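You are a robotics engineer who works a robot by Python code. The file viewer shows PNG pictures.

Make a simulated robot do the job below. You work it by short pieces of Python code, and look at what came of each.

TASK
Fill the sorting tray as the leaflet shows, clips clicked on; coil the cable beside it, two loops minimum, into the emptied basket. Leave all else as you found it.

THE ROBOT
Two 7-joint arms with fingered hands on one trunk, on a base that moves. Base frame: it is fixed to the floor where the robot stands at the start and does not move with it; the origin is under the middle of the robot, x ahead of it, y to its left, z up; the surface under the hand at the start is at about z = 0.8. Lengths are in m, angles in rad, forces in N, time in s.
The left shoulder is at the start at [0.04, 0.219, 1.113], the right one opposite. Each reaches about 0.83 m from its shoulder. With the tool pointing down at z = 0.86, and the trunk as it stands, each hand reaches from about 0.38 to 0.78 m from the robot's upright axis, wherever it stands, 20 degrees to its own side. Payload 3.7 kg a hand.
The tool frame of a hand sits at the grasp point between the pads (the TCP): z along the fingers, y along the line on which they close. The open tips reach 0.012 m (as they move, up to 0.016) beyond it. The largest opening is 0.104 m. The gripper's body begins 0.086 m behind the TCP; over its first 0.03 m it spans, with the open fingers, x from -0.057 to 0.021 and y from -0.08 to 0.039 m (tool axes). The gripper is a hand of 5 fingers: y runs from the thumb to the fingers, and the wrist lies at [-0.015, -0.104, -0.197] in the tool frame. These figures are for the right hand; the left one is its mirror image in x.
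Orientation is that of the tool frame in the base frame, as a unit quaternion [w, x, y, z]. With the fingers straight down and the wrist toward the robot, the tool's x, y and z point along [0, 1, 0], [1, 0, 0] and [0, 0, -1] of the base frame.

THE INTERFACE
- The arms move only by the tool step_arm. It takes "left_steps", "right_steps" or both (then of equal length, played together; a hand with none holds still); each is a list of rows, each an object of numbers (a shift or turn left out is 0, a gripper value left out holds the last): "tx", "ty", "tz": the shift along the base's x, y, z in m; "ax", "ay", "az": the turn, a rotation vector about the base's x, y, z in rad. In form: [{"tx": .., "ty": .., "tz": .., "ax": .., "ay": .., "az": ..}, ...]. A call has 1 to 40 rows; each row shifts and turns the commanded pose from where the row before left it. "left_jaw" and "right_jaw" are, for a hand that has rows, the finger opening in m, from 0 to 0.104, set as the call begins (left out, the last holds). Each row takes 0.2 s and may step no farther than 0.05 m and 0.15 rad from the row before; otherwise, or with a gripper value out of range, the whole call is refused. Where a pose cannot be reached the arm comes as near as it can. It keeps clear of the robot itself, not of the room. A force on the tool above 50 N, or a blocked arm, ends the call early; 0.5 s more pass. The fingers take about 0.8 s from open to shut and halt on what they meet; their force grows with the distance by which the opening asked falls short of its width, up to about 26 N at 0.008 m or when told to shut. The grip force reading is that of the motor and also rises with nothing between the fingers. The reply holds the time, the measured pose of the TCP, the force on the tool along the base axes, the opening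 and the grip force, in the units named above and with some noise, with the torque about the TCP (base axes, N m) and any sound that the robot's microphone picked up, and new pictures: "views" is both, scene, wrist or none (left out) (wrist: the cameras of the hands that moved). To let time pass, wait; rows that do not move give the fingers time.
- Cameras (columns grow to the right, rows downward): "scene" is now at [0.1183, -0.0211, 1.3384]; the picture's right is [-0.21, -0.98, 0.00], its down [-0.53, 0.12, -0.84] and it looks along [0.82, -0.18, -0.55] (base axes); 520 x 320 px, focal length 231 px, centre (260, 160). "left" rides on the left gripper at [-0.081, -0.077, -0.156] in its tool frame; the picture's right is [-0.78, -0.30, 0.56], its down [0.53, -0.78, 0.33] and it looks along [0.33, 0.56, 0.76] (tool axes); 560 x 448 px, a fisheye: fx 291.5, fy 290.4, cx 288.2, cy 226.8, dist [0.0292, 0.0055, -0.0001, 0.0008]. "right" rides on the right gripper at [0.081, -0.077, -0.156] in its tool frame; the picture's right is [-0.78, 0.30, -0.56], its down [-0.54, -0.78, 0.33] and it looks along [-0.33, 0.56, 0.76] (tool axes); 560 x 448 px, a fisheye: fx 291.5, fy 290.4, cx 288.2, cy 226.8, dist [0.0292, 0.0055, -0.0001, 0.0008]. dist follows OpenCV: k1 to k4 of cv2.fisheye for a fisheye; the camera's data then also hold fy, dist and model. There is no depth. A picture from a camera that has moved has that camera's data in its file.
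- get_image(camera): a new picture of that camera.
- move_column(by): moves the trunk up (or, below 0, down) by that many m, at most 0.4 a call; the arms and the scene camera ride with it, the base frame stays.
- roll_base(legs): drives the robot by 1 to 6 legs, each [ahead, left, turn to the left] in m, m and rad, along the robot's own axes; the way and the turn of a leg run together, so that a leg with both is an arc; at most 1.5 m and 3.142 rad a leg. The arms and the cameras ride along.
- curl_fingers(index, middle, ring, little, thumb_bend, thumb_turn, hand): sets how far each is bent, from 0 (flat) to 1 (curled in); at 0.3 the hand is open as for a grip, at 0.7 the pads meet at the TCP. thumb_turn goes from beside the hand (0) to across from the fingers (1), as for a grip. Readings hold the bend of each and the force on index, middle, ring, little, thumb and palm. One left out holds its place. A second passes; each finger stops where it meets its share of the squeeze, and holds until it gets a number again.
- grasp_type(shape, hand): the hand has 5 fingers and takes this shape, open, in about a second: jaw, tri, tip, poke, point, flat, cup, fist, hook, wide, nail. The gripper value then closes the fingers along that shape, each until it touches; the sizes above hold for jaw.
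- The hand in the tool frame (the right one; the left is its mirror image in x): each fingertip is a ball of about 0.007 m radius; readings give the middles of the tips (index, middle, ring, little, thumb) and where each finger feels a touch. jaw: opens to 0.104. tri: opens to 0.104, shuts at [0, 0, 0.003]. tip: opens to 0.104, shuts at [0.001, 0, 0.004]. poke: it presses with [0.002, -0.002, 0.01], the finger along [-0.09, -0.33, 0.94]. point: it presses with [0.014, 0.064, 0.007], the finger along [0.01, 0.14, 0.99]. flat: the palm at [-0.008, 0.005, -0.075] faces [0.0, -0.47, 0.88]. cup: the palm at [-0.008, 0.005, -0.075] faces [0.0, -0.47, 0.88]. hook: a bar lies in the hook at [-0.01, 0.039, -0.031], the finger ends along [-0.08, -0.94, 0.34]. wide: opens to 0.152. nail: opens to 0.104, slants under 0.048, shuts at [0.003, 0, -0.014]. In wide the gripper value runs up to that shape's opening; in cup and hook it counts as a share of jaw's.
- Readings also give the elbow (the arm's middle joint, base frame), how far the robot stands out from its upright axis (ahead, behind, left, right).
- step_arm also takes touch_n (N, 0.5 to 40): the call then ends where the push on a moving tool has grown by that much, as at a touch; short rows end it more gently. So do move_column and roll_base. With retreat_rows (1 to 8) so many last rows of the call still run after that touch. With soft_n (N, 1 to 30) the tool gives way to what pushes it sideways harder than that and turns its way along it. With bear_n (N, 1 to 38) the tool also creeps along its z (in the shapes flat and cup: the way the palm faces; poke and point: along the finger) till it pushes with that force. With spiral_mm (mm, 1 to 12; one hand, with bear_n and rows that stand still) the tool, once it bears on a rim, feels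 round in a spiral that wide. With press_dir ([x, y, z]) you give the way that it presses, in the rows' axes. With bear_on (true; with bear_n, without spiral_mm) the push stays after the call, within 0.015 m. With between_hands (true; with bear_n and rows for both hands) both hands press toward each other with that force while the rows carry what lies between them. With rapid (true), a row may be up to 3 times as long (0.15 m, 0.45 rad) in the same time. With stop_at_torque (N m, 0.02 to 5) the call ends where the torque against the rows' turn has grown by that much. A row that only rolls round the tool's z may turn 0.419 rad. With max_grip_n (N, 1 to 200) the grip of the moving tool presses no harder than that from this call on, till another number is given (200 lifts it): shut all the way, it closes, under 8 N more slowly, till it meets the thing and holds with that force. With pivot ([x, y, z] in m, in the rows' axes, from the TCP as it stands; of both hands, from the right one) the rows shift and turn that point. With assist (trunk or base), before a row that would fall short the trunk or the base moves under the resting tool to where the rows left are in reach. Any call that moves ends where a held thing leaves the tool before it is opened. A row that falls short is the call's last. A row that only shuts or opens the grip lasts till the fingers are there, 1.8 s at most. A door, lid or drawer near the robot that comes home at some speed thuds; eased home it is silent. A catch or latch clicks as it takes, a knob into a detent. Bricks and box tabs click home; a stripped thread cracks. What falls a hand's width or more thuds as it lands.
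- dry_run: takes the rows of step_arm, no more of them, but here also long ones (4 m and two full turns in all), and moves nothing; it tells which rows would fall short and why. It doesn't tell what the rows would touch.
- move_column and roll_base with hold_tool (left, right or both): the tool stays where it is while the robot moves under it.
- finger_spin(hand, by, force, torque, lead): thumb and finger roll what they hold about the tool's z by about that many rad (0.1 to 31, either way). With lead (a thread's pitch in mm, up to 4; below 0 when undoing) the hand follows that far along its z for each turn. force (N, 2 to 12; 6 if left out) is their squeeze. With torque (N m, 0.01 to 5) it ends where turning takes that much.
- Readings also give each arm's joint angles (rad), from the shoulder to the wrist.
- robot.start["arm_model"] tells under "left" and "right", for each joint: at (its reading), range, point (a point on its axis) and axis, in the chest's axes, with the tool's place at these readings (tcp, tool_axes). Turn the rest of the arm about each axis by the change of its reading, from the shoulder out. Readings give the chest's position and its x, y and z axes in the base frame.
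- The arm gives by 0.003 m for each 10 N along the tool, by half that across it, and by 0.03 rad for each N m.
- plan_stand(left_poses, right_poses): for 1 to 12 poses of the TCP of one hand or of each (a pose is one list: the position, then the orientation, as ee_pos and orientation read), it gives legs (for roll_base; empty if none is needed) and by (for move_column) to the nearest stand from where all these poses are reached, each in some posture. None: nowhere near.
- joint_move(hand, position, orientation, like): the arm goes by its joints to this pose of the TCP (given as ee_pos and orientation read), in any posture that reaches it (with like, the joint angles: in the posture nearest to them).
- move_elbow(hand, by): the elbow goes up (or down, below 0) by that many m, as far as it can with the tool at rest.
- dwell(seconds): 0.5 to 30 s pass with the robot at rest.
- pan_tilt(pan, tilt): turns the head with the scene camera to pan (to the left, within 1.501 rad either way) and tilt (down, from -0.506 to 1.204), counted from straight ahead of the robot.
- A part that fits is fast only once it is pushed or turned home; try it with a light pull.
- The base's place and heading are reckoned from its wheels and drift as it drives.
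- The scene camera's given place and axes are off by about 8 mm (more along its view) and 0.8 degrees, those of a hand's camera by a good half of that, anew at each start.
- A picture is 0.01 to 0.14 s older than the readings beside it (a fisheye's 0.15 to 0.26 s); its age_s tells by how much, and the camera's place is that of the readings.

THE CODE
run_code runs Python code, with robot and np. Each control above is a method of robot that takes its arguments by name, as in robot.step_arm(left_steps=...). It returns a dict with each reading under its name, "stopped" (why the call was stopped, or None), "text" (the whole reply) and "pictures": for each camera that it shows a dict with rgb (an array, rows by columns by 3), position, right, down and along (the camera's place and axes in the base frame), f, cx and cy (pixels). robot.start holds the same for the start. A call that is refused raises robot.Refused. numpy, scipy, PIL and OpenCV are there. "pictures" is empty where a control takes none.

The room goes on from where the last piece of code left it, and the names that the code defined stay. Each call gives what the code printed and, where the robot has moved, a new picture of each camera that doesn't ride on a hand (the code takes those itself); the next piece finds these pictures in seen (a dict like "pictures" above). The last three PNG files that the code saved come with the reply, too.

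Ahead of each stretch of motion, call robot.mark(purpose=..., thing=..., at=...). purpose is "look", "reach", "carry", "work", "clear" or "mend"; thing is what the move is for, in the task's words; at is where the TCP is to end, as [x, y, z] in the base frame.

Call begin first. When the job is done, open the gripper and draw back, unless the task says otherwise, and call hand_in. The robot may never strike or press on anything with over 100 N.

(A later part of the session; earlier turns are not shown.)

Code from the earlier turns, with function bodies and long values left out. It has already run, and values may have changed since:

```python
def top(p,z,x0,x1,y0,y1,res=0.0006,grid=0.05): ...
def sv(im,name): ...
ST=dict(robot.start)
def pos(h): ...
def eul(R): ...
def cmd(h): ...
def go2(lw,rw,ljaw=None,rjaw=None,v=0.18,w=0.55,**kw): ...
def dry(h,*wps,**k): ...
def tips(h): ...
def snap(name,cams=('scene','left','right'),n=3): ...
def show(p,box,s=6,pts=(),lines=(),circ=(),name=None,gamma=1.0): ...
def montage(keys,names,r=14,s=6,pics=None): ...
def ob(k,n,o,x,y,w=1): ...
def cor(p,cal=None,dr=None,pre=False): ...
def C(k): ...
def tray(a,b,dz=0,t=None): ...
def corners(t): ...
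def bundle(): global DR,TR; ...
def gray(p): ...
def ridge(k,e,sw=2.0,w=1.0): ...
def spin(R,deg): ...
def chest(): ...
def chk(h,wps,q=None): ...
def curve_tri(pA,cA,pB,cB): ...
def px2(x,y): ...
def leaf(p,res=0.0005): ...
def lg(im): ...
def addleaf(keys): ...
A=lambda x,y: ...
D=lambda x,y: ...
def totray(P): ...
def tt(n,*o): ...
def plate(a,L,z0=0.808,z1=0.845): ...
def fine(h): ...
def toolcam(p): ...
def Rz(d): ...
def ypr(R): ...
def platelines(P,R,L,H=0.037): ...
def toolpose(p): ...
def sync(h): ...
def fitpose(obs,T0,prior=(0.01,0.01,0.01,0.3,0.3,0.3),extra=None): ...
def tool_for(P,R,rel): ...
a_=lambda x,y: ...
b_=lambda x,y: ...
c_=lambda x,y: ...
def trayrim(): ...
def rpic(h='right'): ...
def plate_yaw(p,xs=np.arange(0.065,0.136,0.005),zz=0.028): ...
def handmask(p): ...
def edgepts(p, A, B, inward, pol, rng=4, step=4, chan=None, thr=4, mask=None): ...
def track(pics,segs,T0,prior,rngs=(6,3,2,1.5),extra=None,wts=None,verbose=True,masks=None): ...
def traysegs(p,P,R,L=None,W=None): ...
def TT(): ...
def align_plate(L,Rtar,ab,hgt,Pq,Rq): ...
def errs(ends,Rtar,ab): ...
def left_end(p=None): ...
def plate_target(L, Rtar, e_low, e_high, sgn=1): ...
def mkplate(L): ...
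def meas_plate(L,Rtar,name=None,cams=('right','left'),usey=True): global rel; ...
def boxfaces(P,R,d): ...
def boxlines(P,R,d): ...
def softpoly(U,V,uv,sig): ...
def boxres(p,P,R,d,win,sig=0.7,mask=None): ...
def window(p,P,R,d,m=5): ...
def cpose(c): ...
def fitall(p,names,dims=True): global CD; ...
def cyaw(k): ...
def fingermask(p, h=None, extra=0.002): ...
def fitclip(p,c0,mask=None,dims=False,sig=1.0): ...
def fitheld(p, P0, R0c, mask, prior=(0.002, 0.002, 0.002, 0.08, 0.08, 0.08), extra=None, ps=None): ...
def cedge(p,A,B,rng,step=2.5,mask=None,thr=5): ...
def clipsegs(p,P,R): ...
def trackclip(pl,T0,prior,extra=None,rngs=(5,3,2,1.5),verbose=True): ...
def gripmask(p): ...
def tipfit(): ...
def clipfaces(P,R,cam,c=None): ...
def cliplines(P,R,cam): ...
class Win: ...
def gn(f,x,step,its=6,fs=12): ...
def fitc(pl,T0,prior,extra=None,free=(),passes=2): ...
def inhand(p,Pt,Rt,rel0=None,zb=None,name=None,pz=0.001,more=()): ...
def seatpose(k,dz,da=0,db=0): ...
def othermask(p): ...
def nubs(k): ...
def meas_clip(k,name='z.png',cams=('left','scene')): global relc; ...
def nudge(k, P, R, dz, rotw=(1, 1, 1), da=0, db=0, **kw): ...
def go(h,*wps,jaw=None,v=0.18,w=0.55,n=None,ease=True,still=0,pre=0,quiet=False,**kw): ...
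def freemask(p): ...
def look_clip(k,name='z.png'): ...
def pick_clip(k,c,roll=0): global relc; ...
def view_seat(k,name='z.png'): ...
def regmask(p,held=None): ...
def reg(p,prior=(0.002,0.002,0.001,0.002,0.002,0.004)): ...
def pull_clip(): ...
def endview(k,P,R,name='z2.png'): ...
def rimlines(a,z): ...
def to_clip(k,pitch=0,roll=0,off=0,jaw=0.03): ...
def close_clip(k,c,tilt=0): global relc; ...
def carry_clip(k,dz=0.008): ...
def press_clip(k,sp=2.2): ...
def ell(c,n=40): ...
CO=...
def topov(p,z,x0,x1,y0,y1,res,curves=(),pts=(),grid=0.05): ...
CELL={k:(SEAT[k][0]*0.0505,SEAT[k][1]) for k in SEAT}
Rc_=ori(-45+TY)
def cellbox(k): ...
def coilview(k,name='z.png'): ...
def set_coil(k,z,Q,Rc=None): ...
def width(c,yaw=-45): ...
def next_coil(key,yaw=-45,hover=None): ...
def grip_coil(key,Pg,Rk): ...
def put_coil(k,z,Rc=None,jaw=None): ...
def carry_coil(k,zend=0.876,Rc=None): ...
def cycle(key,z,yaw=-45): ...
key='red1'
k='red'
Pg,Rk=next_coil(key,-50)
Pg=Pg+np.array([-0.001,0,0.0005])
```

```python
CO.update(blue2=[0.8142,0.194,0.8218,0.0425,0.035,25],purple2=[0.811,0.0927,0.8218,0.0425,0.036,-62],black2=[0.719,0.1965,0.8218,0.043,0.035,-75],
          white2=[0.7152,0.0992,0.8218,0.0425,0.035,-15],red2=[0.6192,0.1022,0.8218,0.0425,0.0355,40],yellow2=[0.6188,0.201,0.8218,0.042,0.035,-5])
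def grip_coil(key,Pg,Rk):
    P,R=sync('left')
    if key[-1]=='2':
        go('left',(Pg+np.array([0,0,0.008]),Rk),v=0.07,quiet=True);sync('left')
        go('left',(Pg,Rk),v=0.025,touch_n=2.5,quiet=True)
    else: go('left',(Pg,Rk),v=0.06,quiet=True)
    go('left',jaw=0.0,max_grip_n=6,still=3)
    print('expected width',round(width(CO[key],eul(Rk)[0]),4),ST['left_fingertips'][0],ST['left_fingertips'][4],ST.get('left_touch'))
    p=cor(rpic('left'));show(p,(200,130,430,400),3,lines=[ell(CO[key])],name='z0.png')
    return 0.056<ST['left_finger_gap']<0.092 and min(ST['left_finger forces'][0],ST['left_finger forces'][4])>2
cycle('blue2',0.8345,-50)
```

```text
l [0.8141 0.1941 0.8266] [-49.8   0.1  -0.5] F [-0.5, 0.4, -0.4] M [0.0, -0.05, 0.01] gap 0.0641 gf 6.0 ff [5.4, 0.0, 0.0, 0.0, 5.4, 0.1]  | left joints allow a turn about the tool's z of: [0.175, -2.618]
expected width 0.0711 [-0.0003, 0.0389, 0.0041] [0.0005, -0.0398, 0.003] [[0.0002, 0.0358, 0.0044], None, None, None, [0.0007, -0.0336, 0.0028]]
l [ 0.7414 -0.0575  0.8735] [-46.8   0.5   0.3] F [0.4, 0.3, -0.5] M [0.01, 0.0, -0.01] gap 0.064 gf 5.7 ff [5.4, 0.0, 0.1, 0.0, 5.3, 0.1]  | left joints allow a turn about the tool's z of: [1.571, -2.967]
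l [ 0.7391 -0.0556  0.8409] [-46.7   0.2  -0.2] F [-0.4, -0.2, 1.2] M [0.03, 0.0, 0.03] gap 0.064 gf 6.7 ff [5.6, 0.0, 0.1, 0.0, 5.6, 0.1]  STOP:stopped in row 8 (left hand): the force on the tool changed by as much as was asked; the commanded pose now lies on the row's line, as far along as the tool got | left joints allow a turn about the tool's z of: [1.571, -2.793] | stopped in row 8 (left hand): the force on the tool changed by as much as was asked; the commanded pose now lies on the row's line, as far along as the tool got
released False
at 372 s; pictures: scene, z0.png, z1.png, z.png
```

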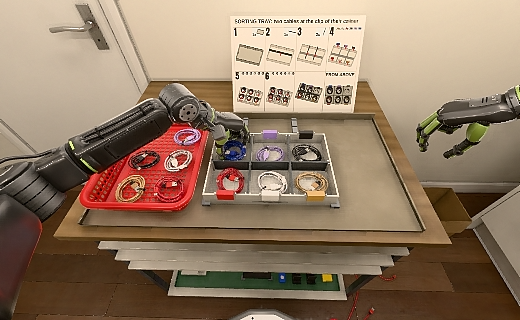

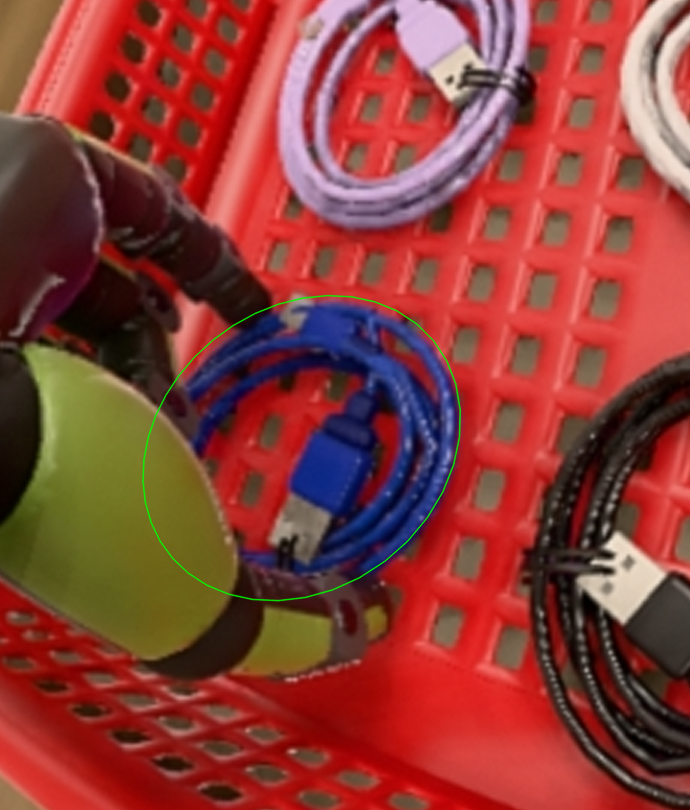

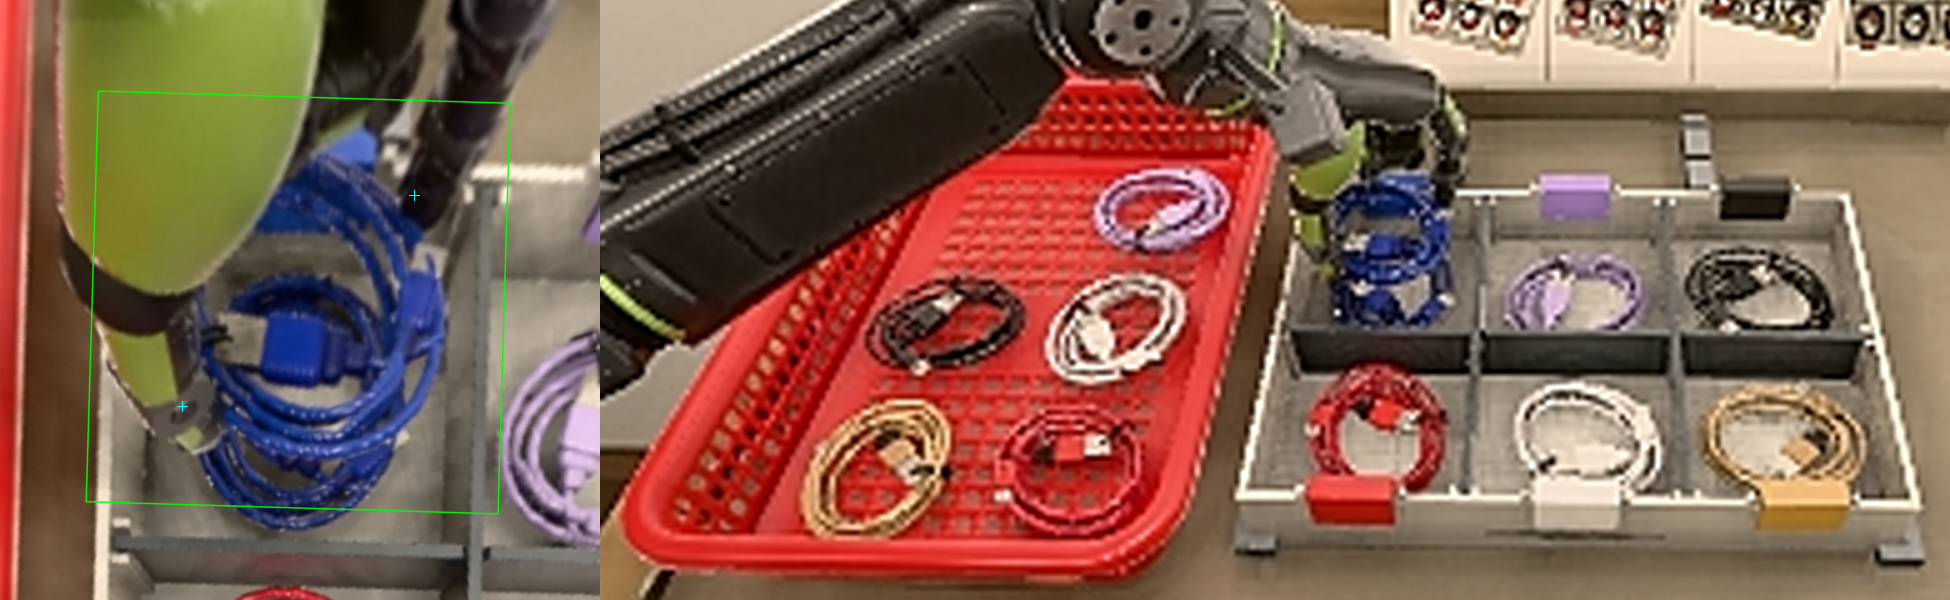

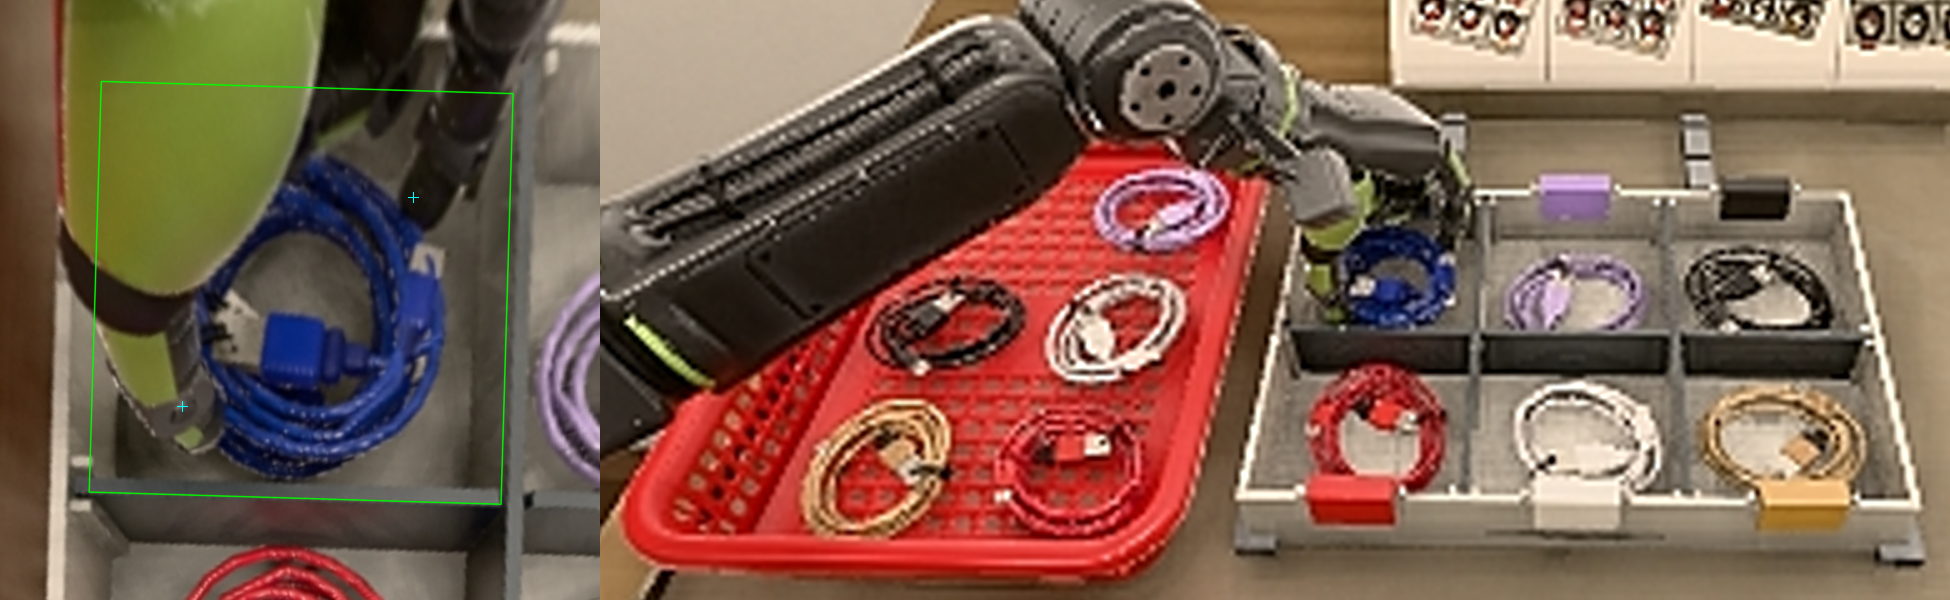

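```python
def release(k,jaw=None):
    P=pos('left');robot.mark(purpose='clear',thing=k+' cable coil',at=[float(P[0]),float(P[1]),0.88])
    T0=np.array(ST['left_fingertips']);g=max(ST['left_finger_gap'],T0[0,1]-T0[4,1]-0.012)
    go('left',jaw=jaw or min(0.096,g+0.015),still=3)
    T=np.array(ST['left_fingertips']);op=(T[0,1]-T[4,1])-(T0[0,1]-T0[4,1]);print('tips opened by',round(op,4))
    return max(ST['left_finger forces'])<0.25 and op>0.011
def put_coil(k,z,Rc=None,jaw=None):
    Rc=Rc_ if Rc is None else Rc
    T=np.array(ST['left_fingertips']);mid=(T[0]+T[4])/2;Q=tray(*CELL[k])-Rc@np.array([mid[0],mid[1],0])
    P,R=sync('left')
    r=go('left',(np.array([Q[0],Q[1],P[2]-0.010]),Rc),(np.array([Q[0],Q[1],z]),Rc),v=0.025,touch_n=2.5,ease=False)
    return release(k,jaw) if pos('left')[2]<z+0.008 else False
ok=release('blue');coilview('blue','z2.png')
if ok: cycle('yellow2',0.838,-48)
```

```text
l [ 0.7391 -0.0555  0.8405] [-46.7   0.2  -0.2] F [-0.6, 0.3, 0.4] M [0.03, -0.01, -0.02] gap 0.0813 gf 0.1 ff [0.0, 0.0, 0.1, 0.0, 0.1, 0.0]  | left joints allow a turn about the tool's z of: [1.571, -2.793]
tips opened by 0.0176
l [0.6184 0.1995 0.8233] [-48.1   0.   -0.3] F [0.4, 0.0, -0.5] M [0.01, -0.01, -0.02] gap 0.0731 gf 6.6 ff [4.4, 0.0, 0.0, 0.0, 4.4, 0.1]  | left joints allow a turn about the tool's z of: [2.793, -2.967]
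expected width 0.0778 [0.0001, 0.0422, 0.0043] [0.0, -0.0442, 0.0034] [[0.0024, 0.0371, 0.0036], None, None, None, [-0.0025, -0.0393, 0.0034]]
l [ 0.6298 -0.2649  0.8781] [-46.6   0.3   0.4] F [-0.6, -0.5, -0.5] M [0.03, 0.02, -0.03] gap 0.0726 gf 6.2 ff [4.2, 0.0, 0.0, 0.0, 4.2, 0.0]  | left joints allow a turn about the tool's z of: [1.92, -1.745]
l [ 0.6341 -0.2639  0.837 ] [-46.5   0.3  -0.5] F [0.8, 0.1, 1.0] M [0.01, 0.03, -0.03] gap 0.068 gf 5.6 ff [4.7, 0.1, 0.0, 0.1, 4.8, 0.0]  | left joints allow a turn about the tool's z of: [1.92, -1.745]
l [ 0.6339 -0.2639  0.8366] [-46.5   0.3  -0.5] F [0.0, -0.5, 0.4] M [0.01, 0.02, -0.01] gap 0.085 gf 0.0 ff [0.0, 0.0, 0.1, 0.1, 0.0, 0.1]  | left joints allow a turn about the tool's z of: [1.92, -1.745]
tips opened by 0.0187
released True
at 389 s; pictures: scene, z0.png, z1.png, z.png
```

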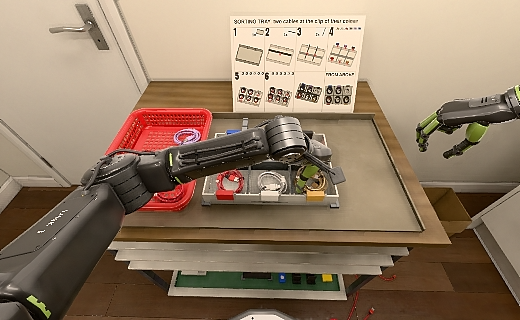

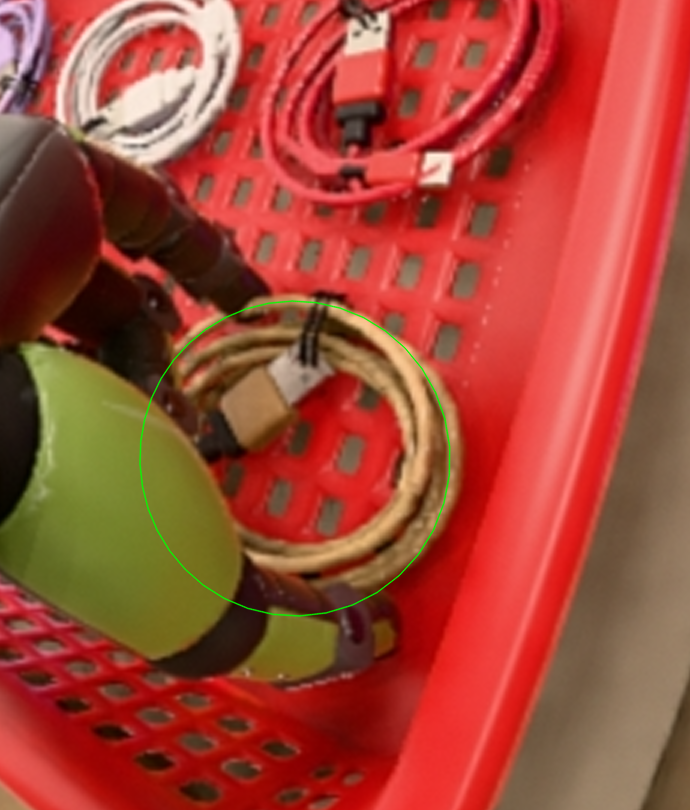

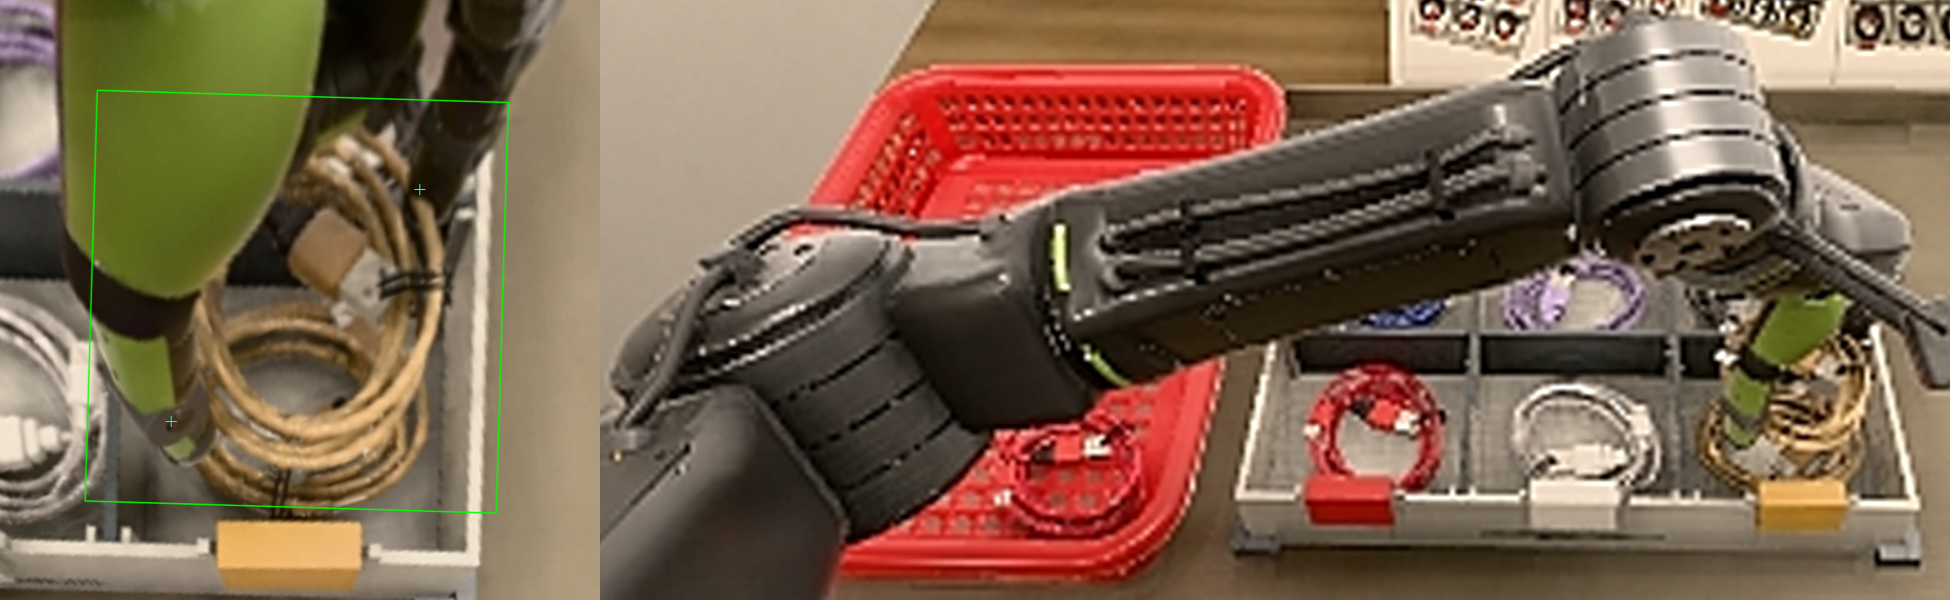

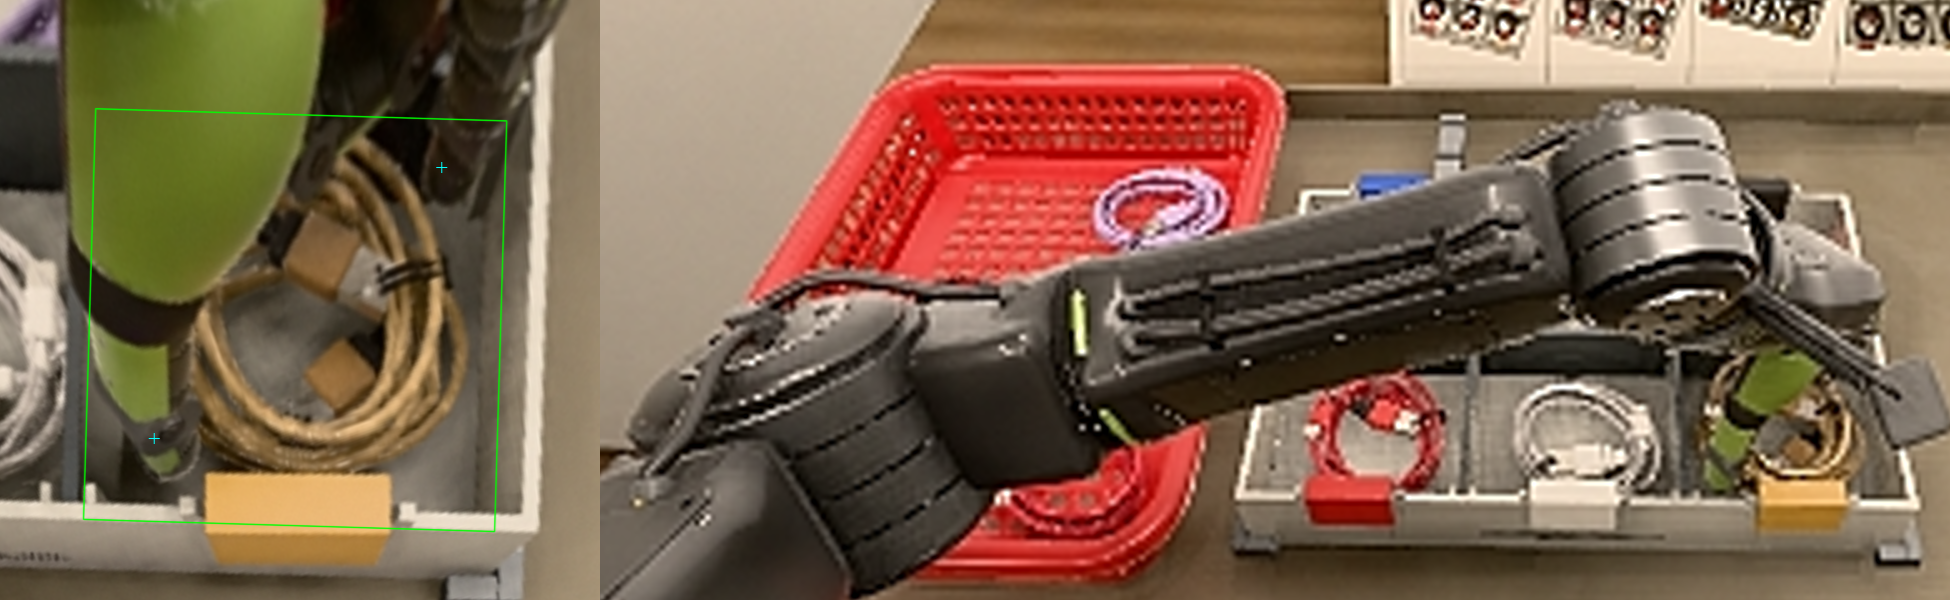

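```python
cycle('black2',0.838,-12)
```

```text
l [0.7235 0.196  0.8256] [-12.    0.1   0.2] F [0.2, -0.4, 0.4] M [0.0, -0.03, 0.02] gap 0.068 gf 6.4 ff [5.4, 0.0, 0.0, 0.0, 5.5, 0.0]  | left joints allow a turn about the tool's z of: [2.094, -3.142]
expected width 0.0736 [-0.0004, 0.0408, 0.0041] [-0.0002, -0.0418, 0.0031] [[-0.0007, 0.0372, 0.0038], None, None, None, [-0.0011, -0.0362, 0.0034]]
l [ 0.7305 -0.2682  0.876 ] [-46.8   0.5  -0.2] F [1.3, 0.1, -0.8] M [-0.01, -0.01, 0.01] gap 0.0676 gf 6.1 ff [5.3, 0.1, 0.0, 0.0, 5.5, 0.0]  | left joints allow a turn about the tool's z of: [1.047, -1.396]
l [ 0.7324 -0.2638  0.8382] [-46.2   0.1   0.1] F [-0.4, 0.3, 1.8] M [-0.01, -0.03, 0.0] gap 0.0672 gf 5.6 ff [5.3, 0.0, 0.1, 0.0, 5.6, 0.0]  | left joints allow a turn about the tool's z of: [0.873, -1.396]
l [ 0.7329 -0.2654  0.8382] [-46.2   0.1   0.1] F [1.0, 1.1, -0.1] M [0.03, -0.02, 0.02] gap 0.0837 gf 0.2 ff [0.0, 0.0, 0.0, 0.0, 0.1, 0.1]  | left joints allow a turn about the tool's z of: [0.873, -1.396]
tips opened by 0.0178
released True
at 405 s; pictures: scene, z0.png, z1.png, z.png
```

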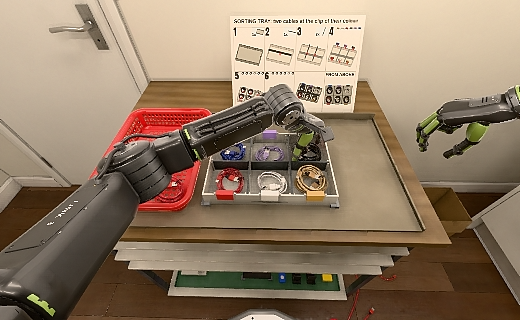

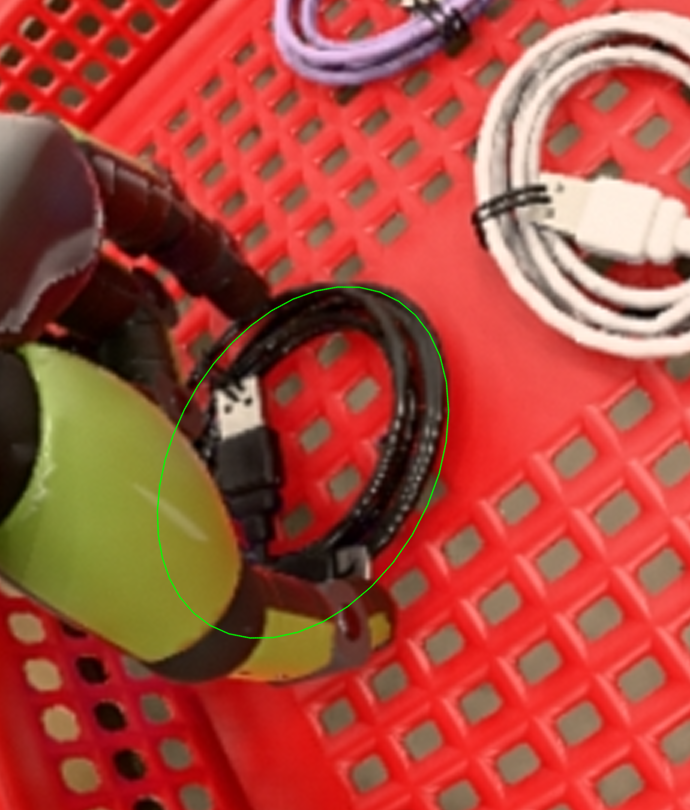

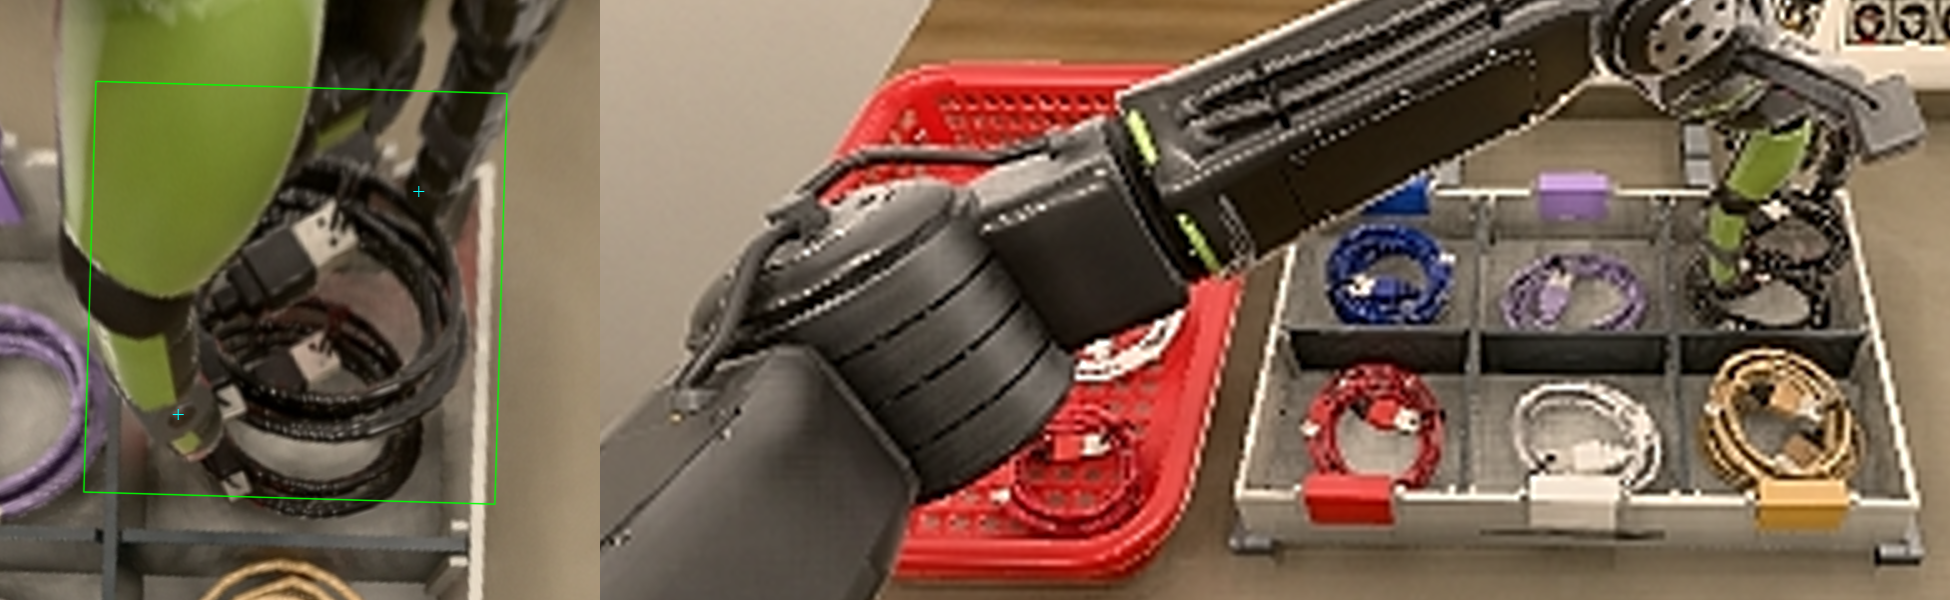

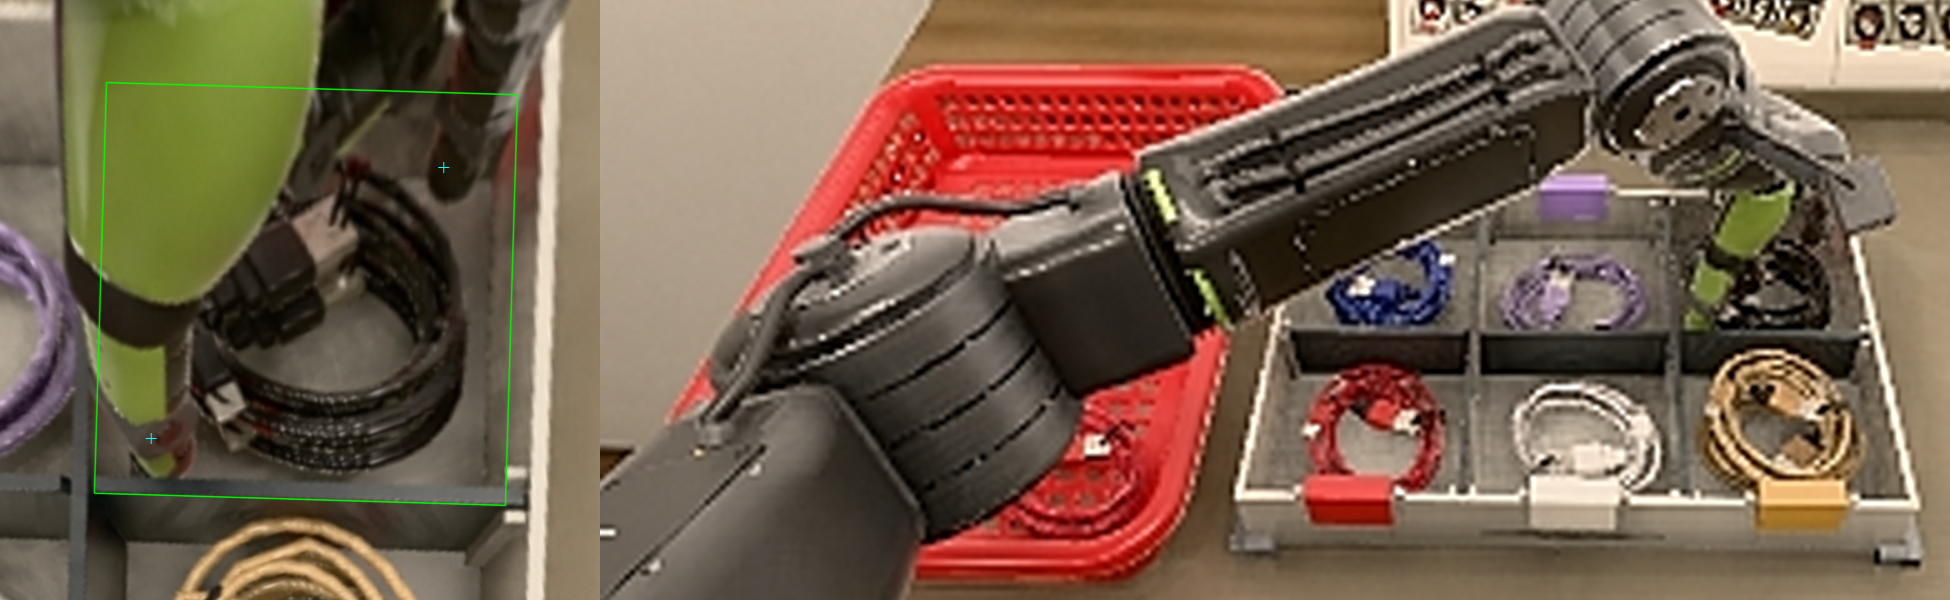

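```python
CO['white2'][3]=0.0412;CO['white2'][4]=0.034
cycle('white2',0.838,-52)
```

```text
l [0.7153 0.0963 0.8268] [-52.1   0.3  -0.2] F [0.5, -0.5, 0.3] M [0.0, -0.03, 0.05] gap 0.0738 gf 6.0 ff [6.0, 0.0, 0.0, 0.1, 5.9, 0.1]  | left joints allow a turn about the tool's z of: [2.443, -3.316]
expected width 0.0775 [0.0005, 0.0432, 0.0042] [0.0006, -0.0457, 0.0035] [[0.0004, 0.0375, 0.0046], None, None, None, [0.0005, -0.041, 0.0031]]
l [ 0.6357 -0.1593  0.876 ] [-46.3   0.1   0.1] F [-0.6, 0.6, -0.4] M [0.02, 0.01, 0.02] gap 0.0752 gf 6.1 ff [5.9, 0.1, 0.1, 0.0, 5.8, 0.0]  | left joints allow a turn about the tool's z of: [3.142, -2.618]
l [ 0.6354 -0.1596  0.8418] [-46.3   0.1   0.1] F [-0.5, 0.8, 1.4] M [0.01, 0.01, 0.0] gap 0.0739 gf 6.5 ff [6.0, 0.0, 0.0, 0.0, 5.9, 0.0]  STOP:stopped in row 8 (left hand): the force on the tool changed by as much as was asked; the commanded pose now lies on the row's line, as far along as the tool got | left joints allow a turn about the tool's z of: [3.142, -2.443] | stopped in row 8 (left hand): the force on the tool changed by as much as was asked; the commanded pose now lies on the row's line, as far along as the tool got
l [ 0.6355 -0.1595  0.8415] [-46.3   0.1   0.1] F [-0.1, 0.4, 0.4] M [-0.02, -0.03, 0.02] gap 0.0905 gf 0.1 ff [0.0, 0.0, 0.0, 0.1, 0.0, 0.0]  | left joints allow a turn about the tool's z of: [3.142, -2.443]
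tips opened by 0.0166
released True
at 420 s; pictures: scene, z0.png, z1.png, z.png
```

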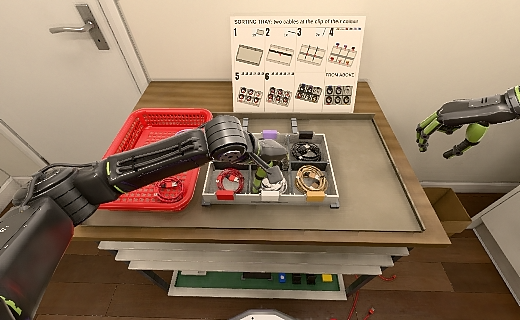

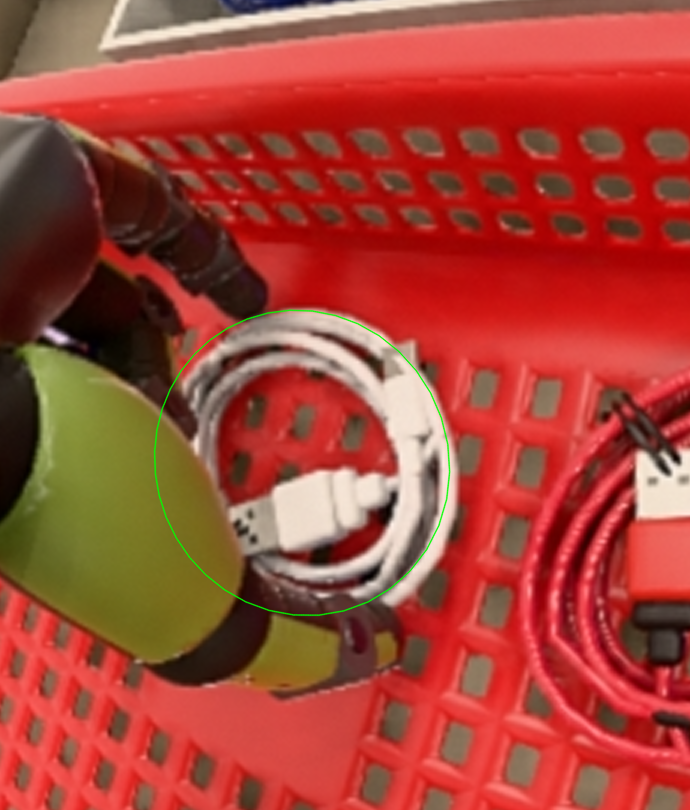

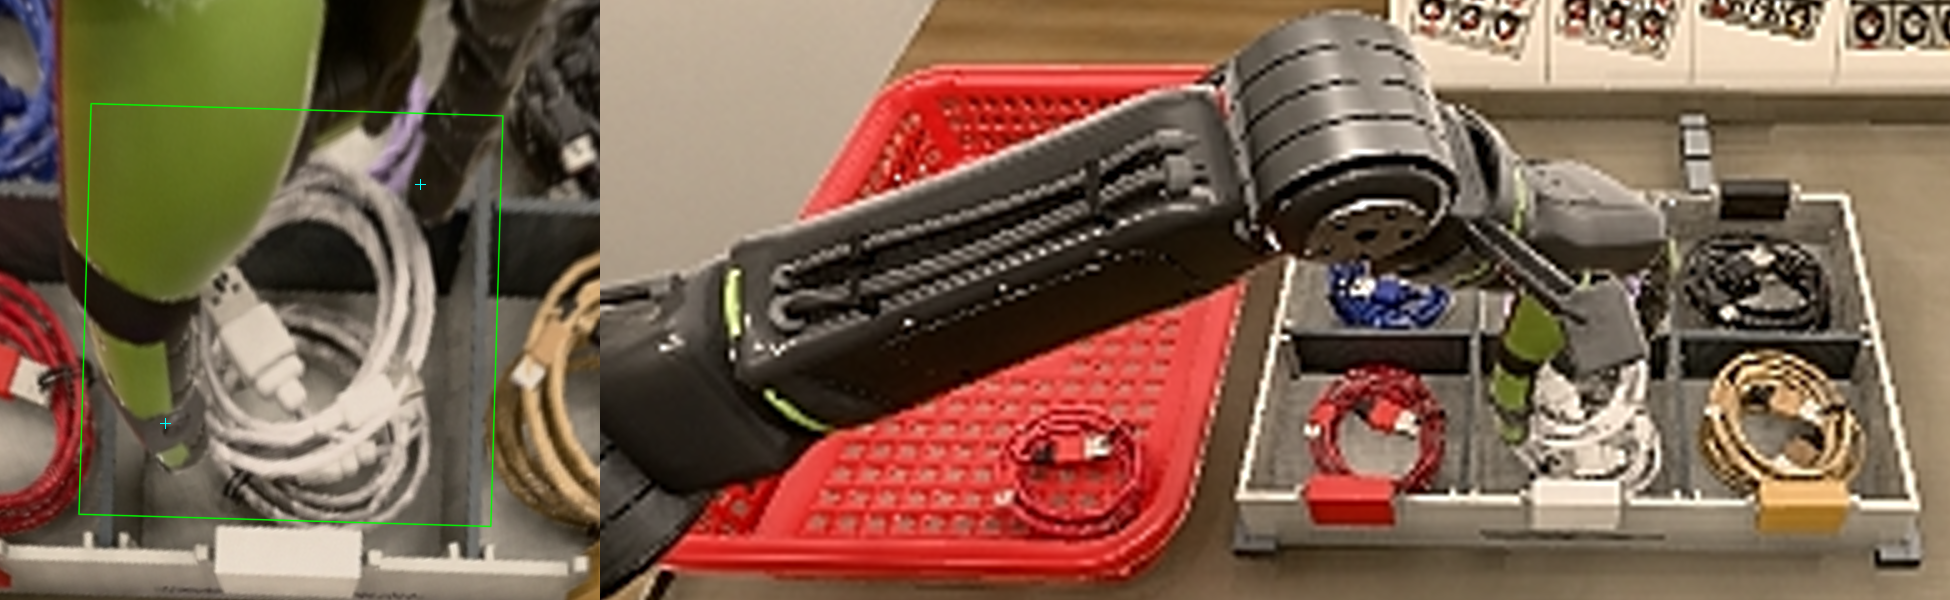

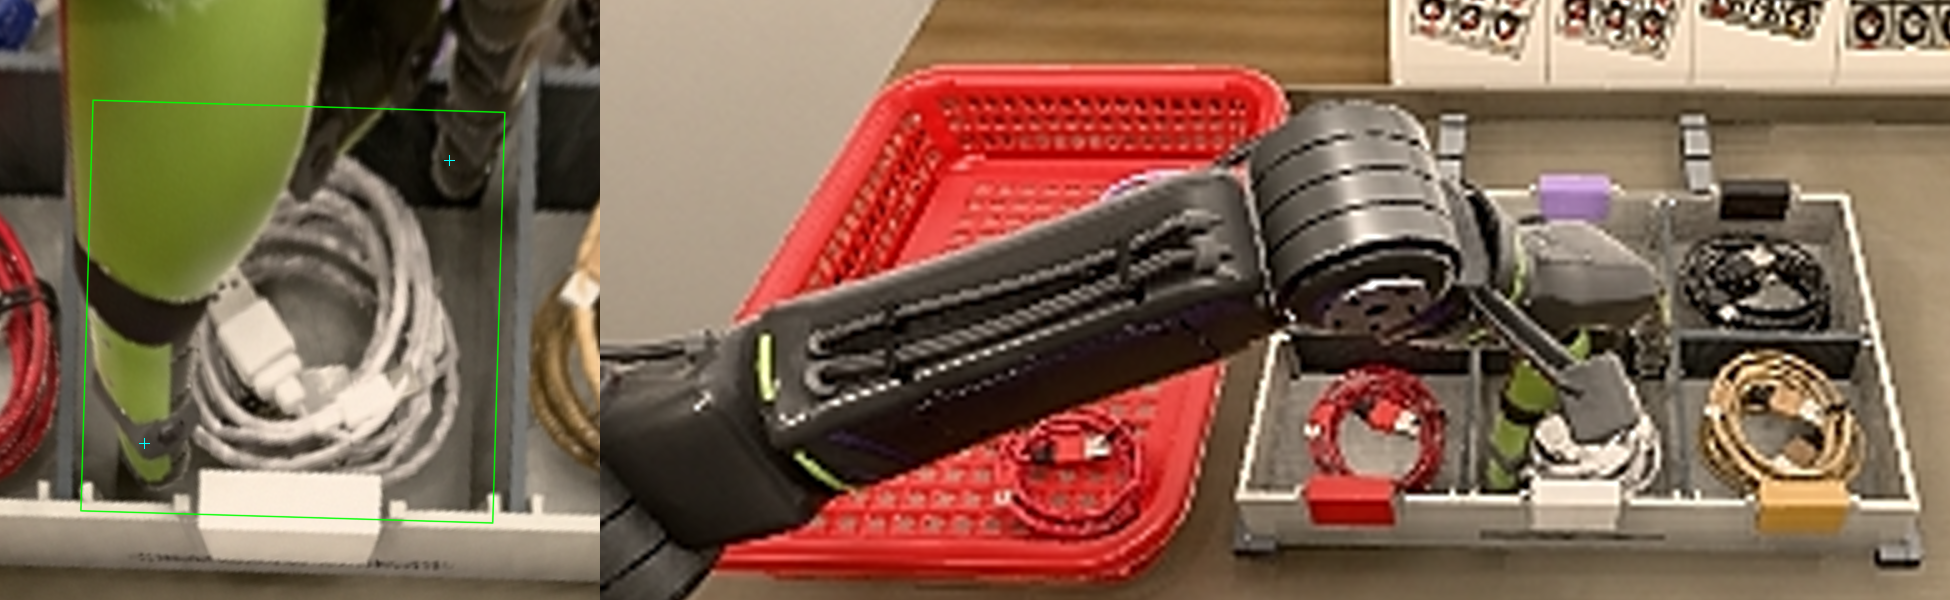

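```python
CELL['purple']=(0.0475,0.0005)
cycle('purple2',0.838,15)
```

```text
l [0.8119 0.0946 0.8267] [15.3  0.  -0.3] F [0.4, -0.4, -0.1] M [-0.01, -0.04, 0.0] gap 0.064 gf 6.3 ff [5.6, 0.0, 0.0, 0.0, 5.7, 0.0]  | left joints allow a turn about the tool's z of: [1.745, -1.396]
expected width 0.0727 [-0.0003, 0.037, 0.0044] [-0.0003, -0.0412, 0.0032] [[-0.0012, 0.0326, 0.0036], None, None, None, [0.0, -0.0357, 0.0034]]
l [ 0.7343 -0.1602  0.8767] [-46.6   0.1  -0.4] F [0.5, -0.1, -0.1] M [0.0, 0.0, 0.0] gap 0.0639 gf 6.0 ff [5.6, 0.0, 0.1, 0.0, 5.7, 0.0]  | left joints allow a turn about the tool's z of: [1.396, -2.269]
l [ 0.7347 -0.162   0.841 ] [-46.6   0.3  -0.4] F [0.0, 0.2, 0.8] M [-0.01, -0.02, -0.03] gap 0.0644 gf 6.7 ff [5.7, 0.1, 0.1, 0.0, 5.6, 0.1]  STOP:stopped in row 8 (left hand): the force on the tool changed by as much as was asked; the commanded pose now lies on the row's line, as far along as the tool got | left joints allow a turn about the tool's z of: [1.222, -2.269] | stopped in row 8 (left hand): the force on the tool changed by as much as was asked; the commanded pose now lies on the row's line, as far along as the tool got
l [ 0.7348 -0.1619  0.8407] [-46.5   0.3  -0.4] F [0.4, 0.0, -0.2] M [0.0, -0.02, 0.03] gap 0.0821 gf 0.1 ff [0.0, 0.0, 0.1, 0.0, 0.0, 0.0]  | left joints allow a turn about the tool's z of: [1.222, -2.269]
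tips opened by 0.0174
released True
at 436 s; pictures: scene, z0.png, z1.png, z.png
```

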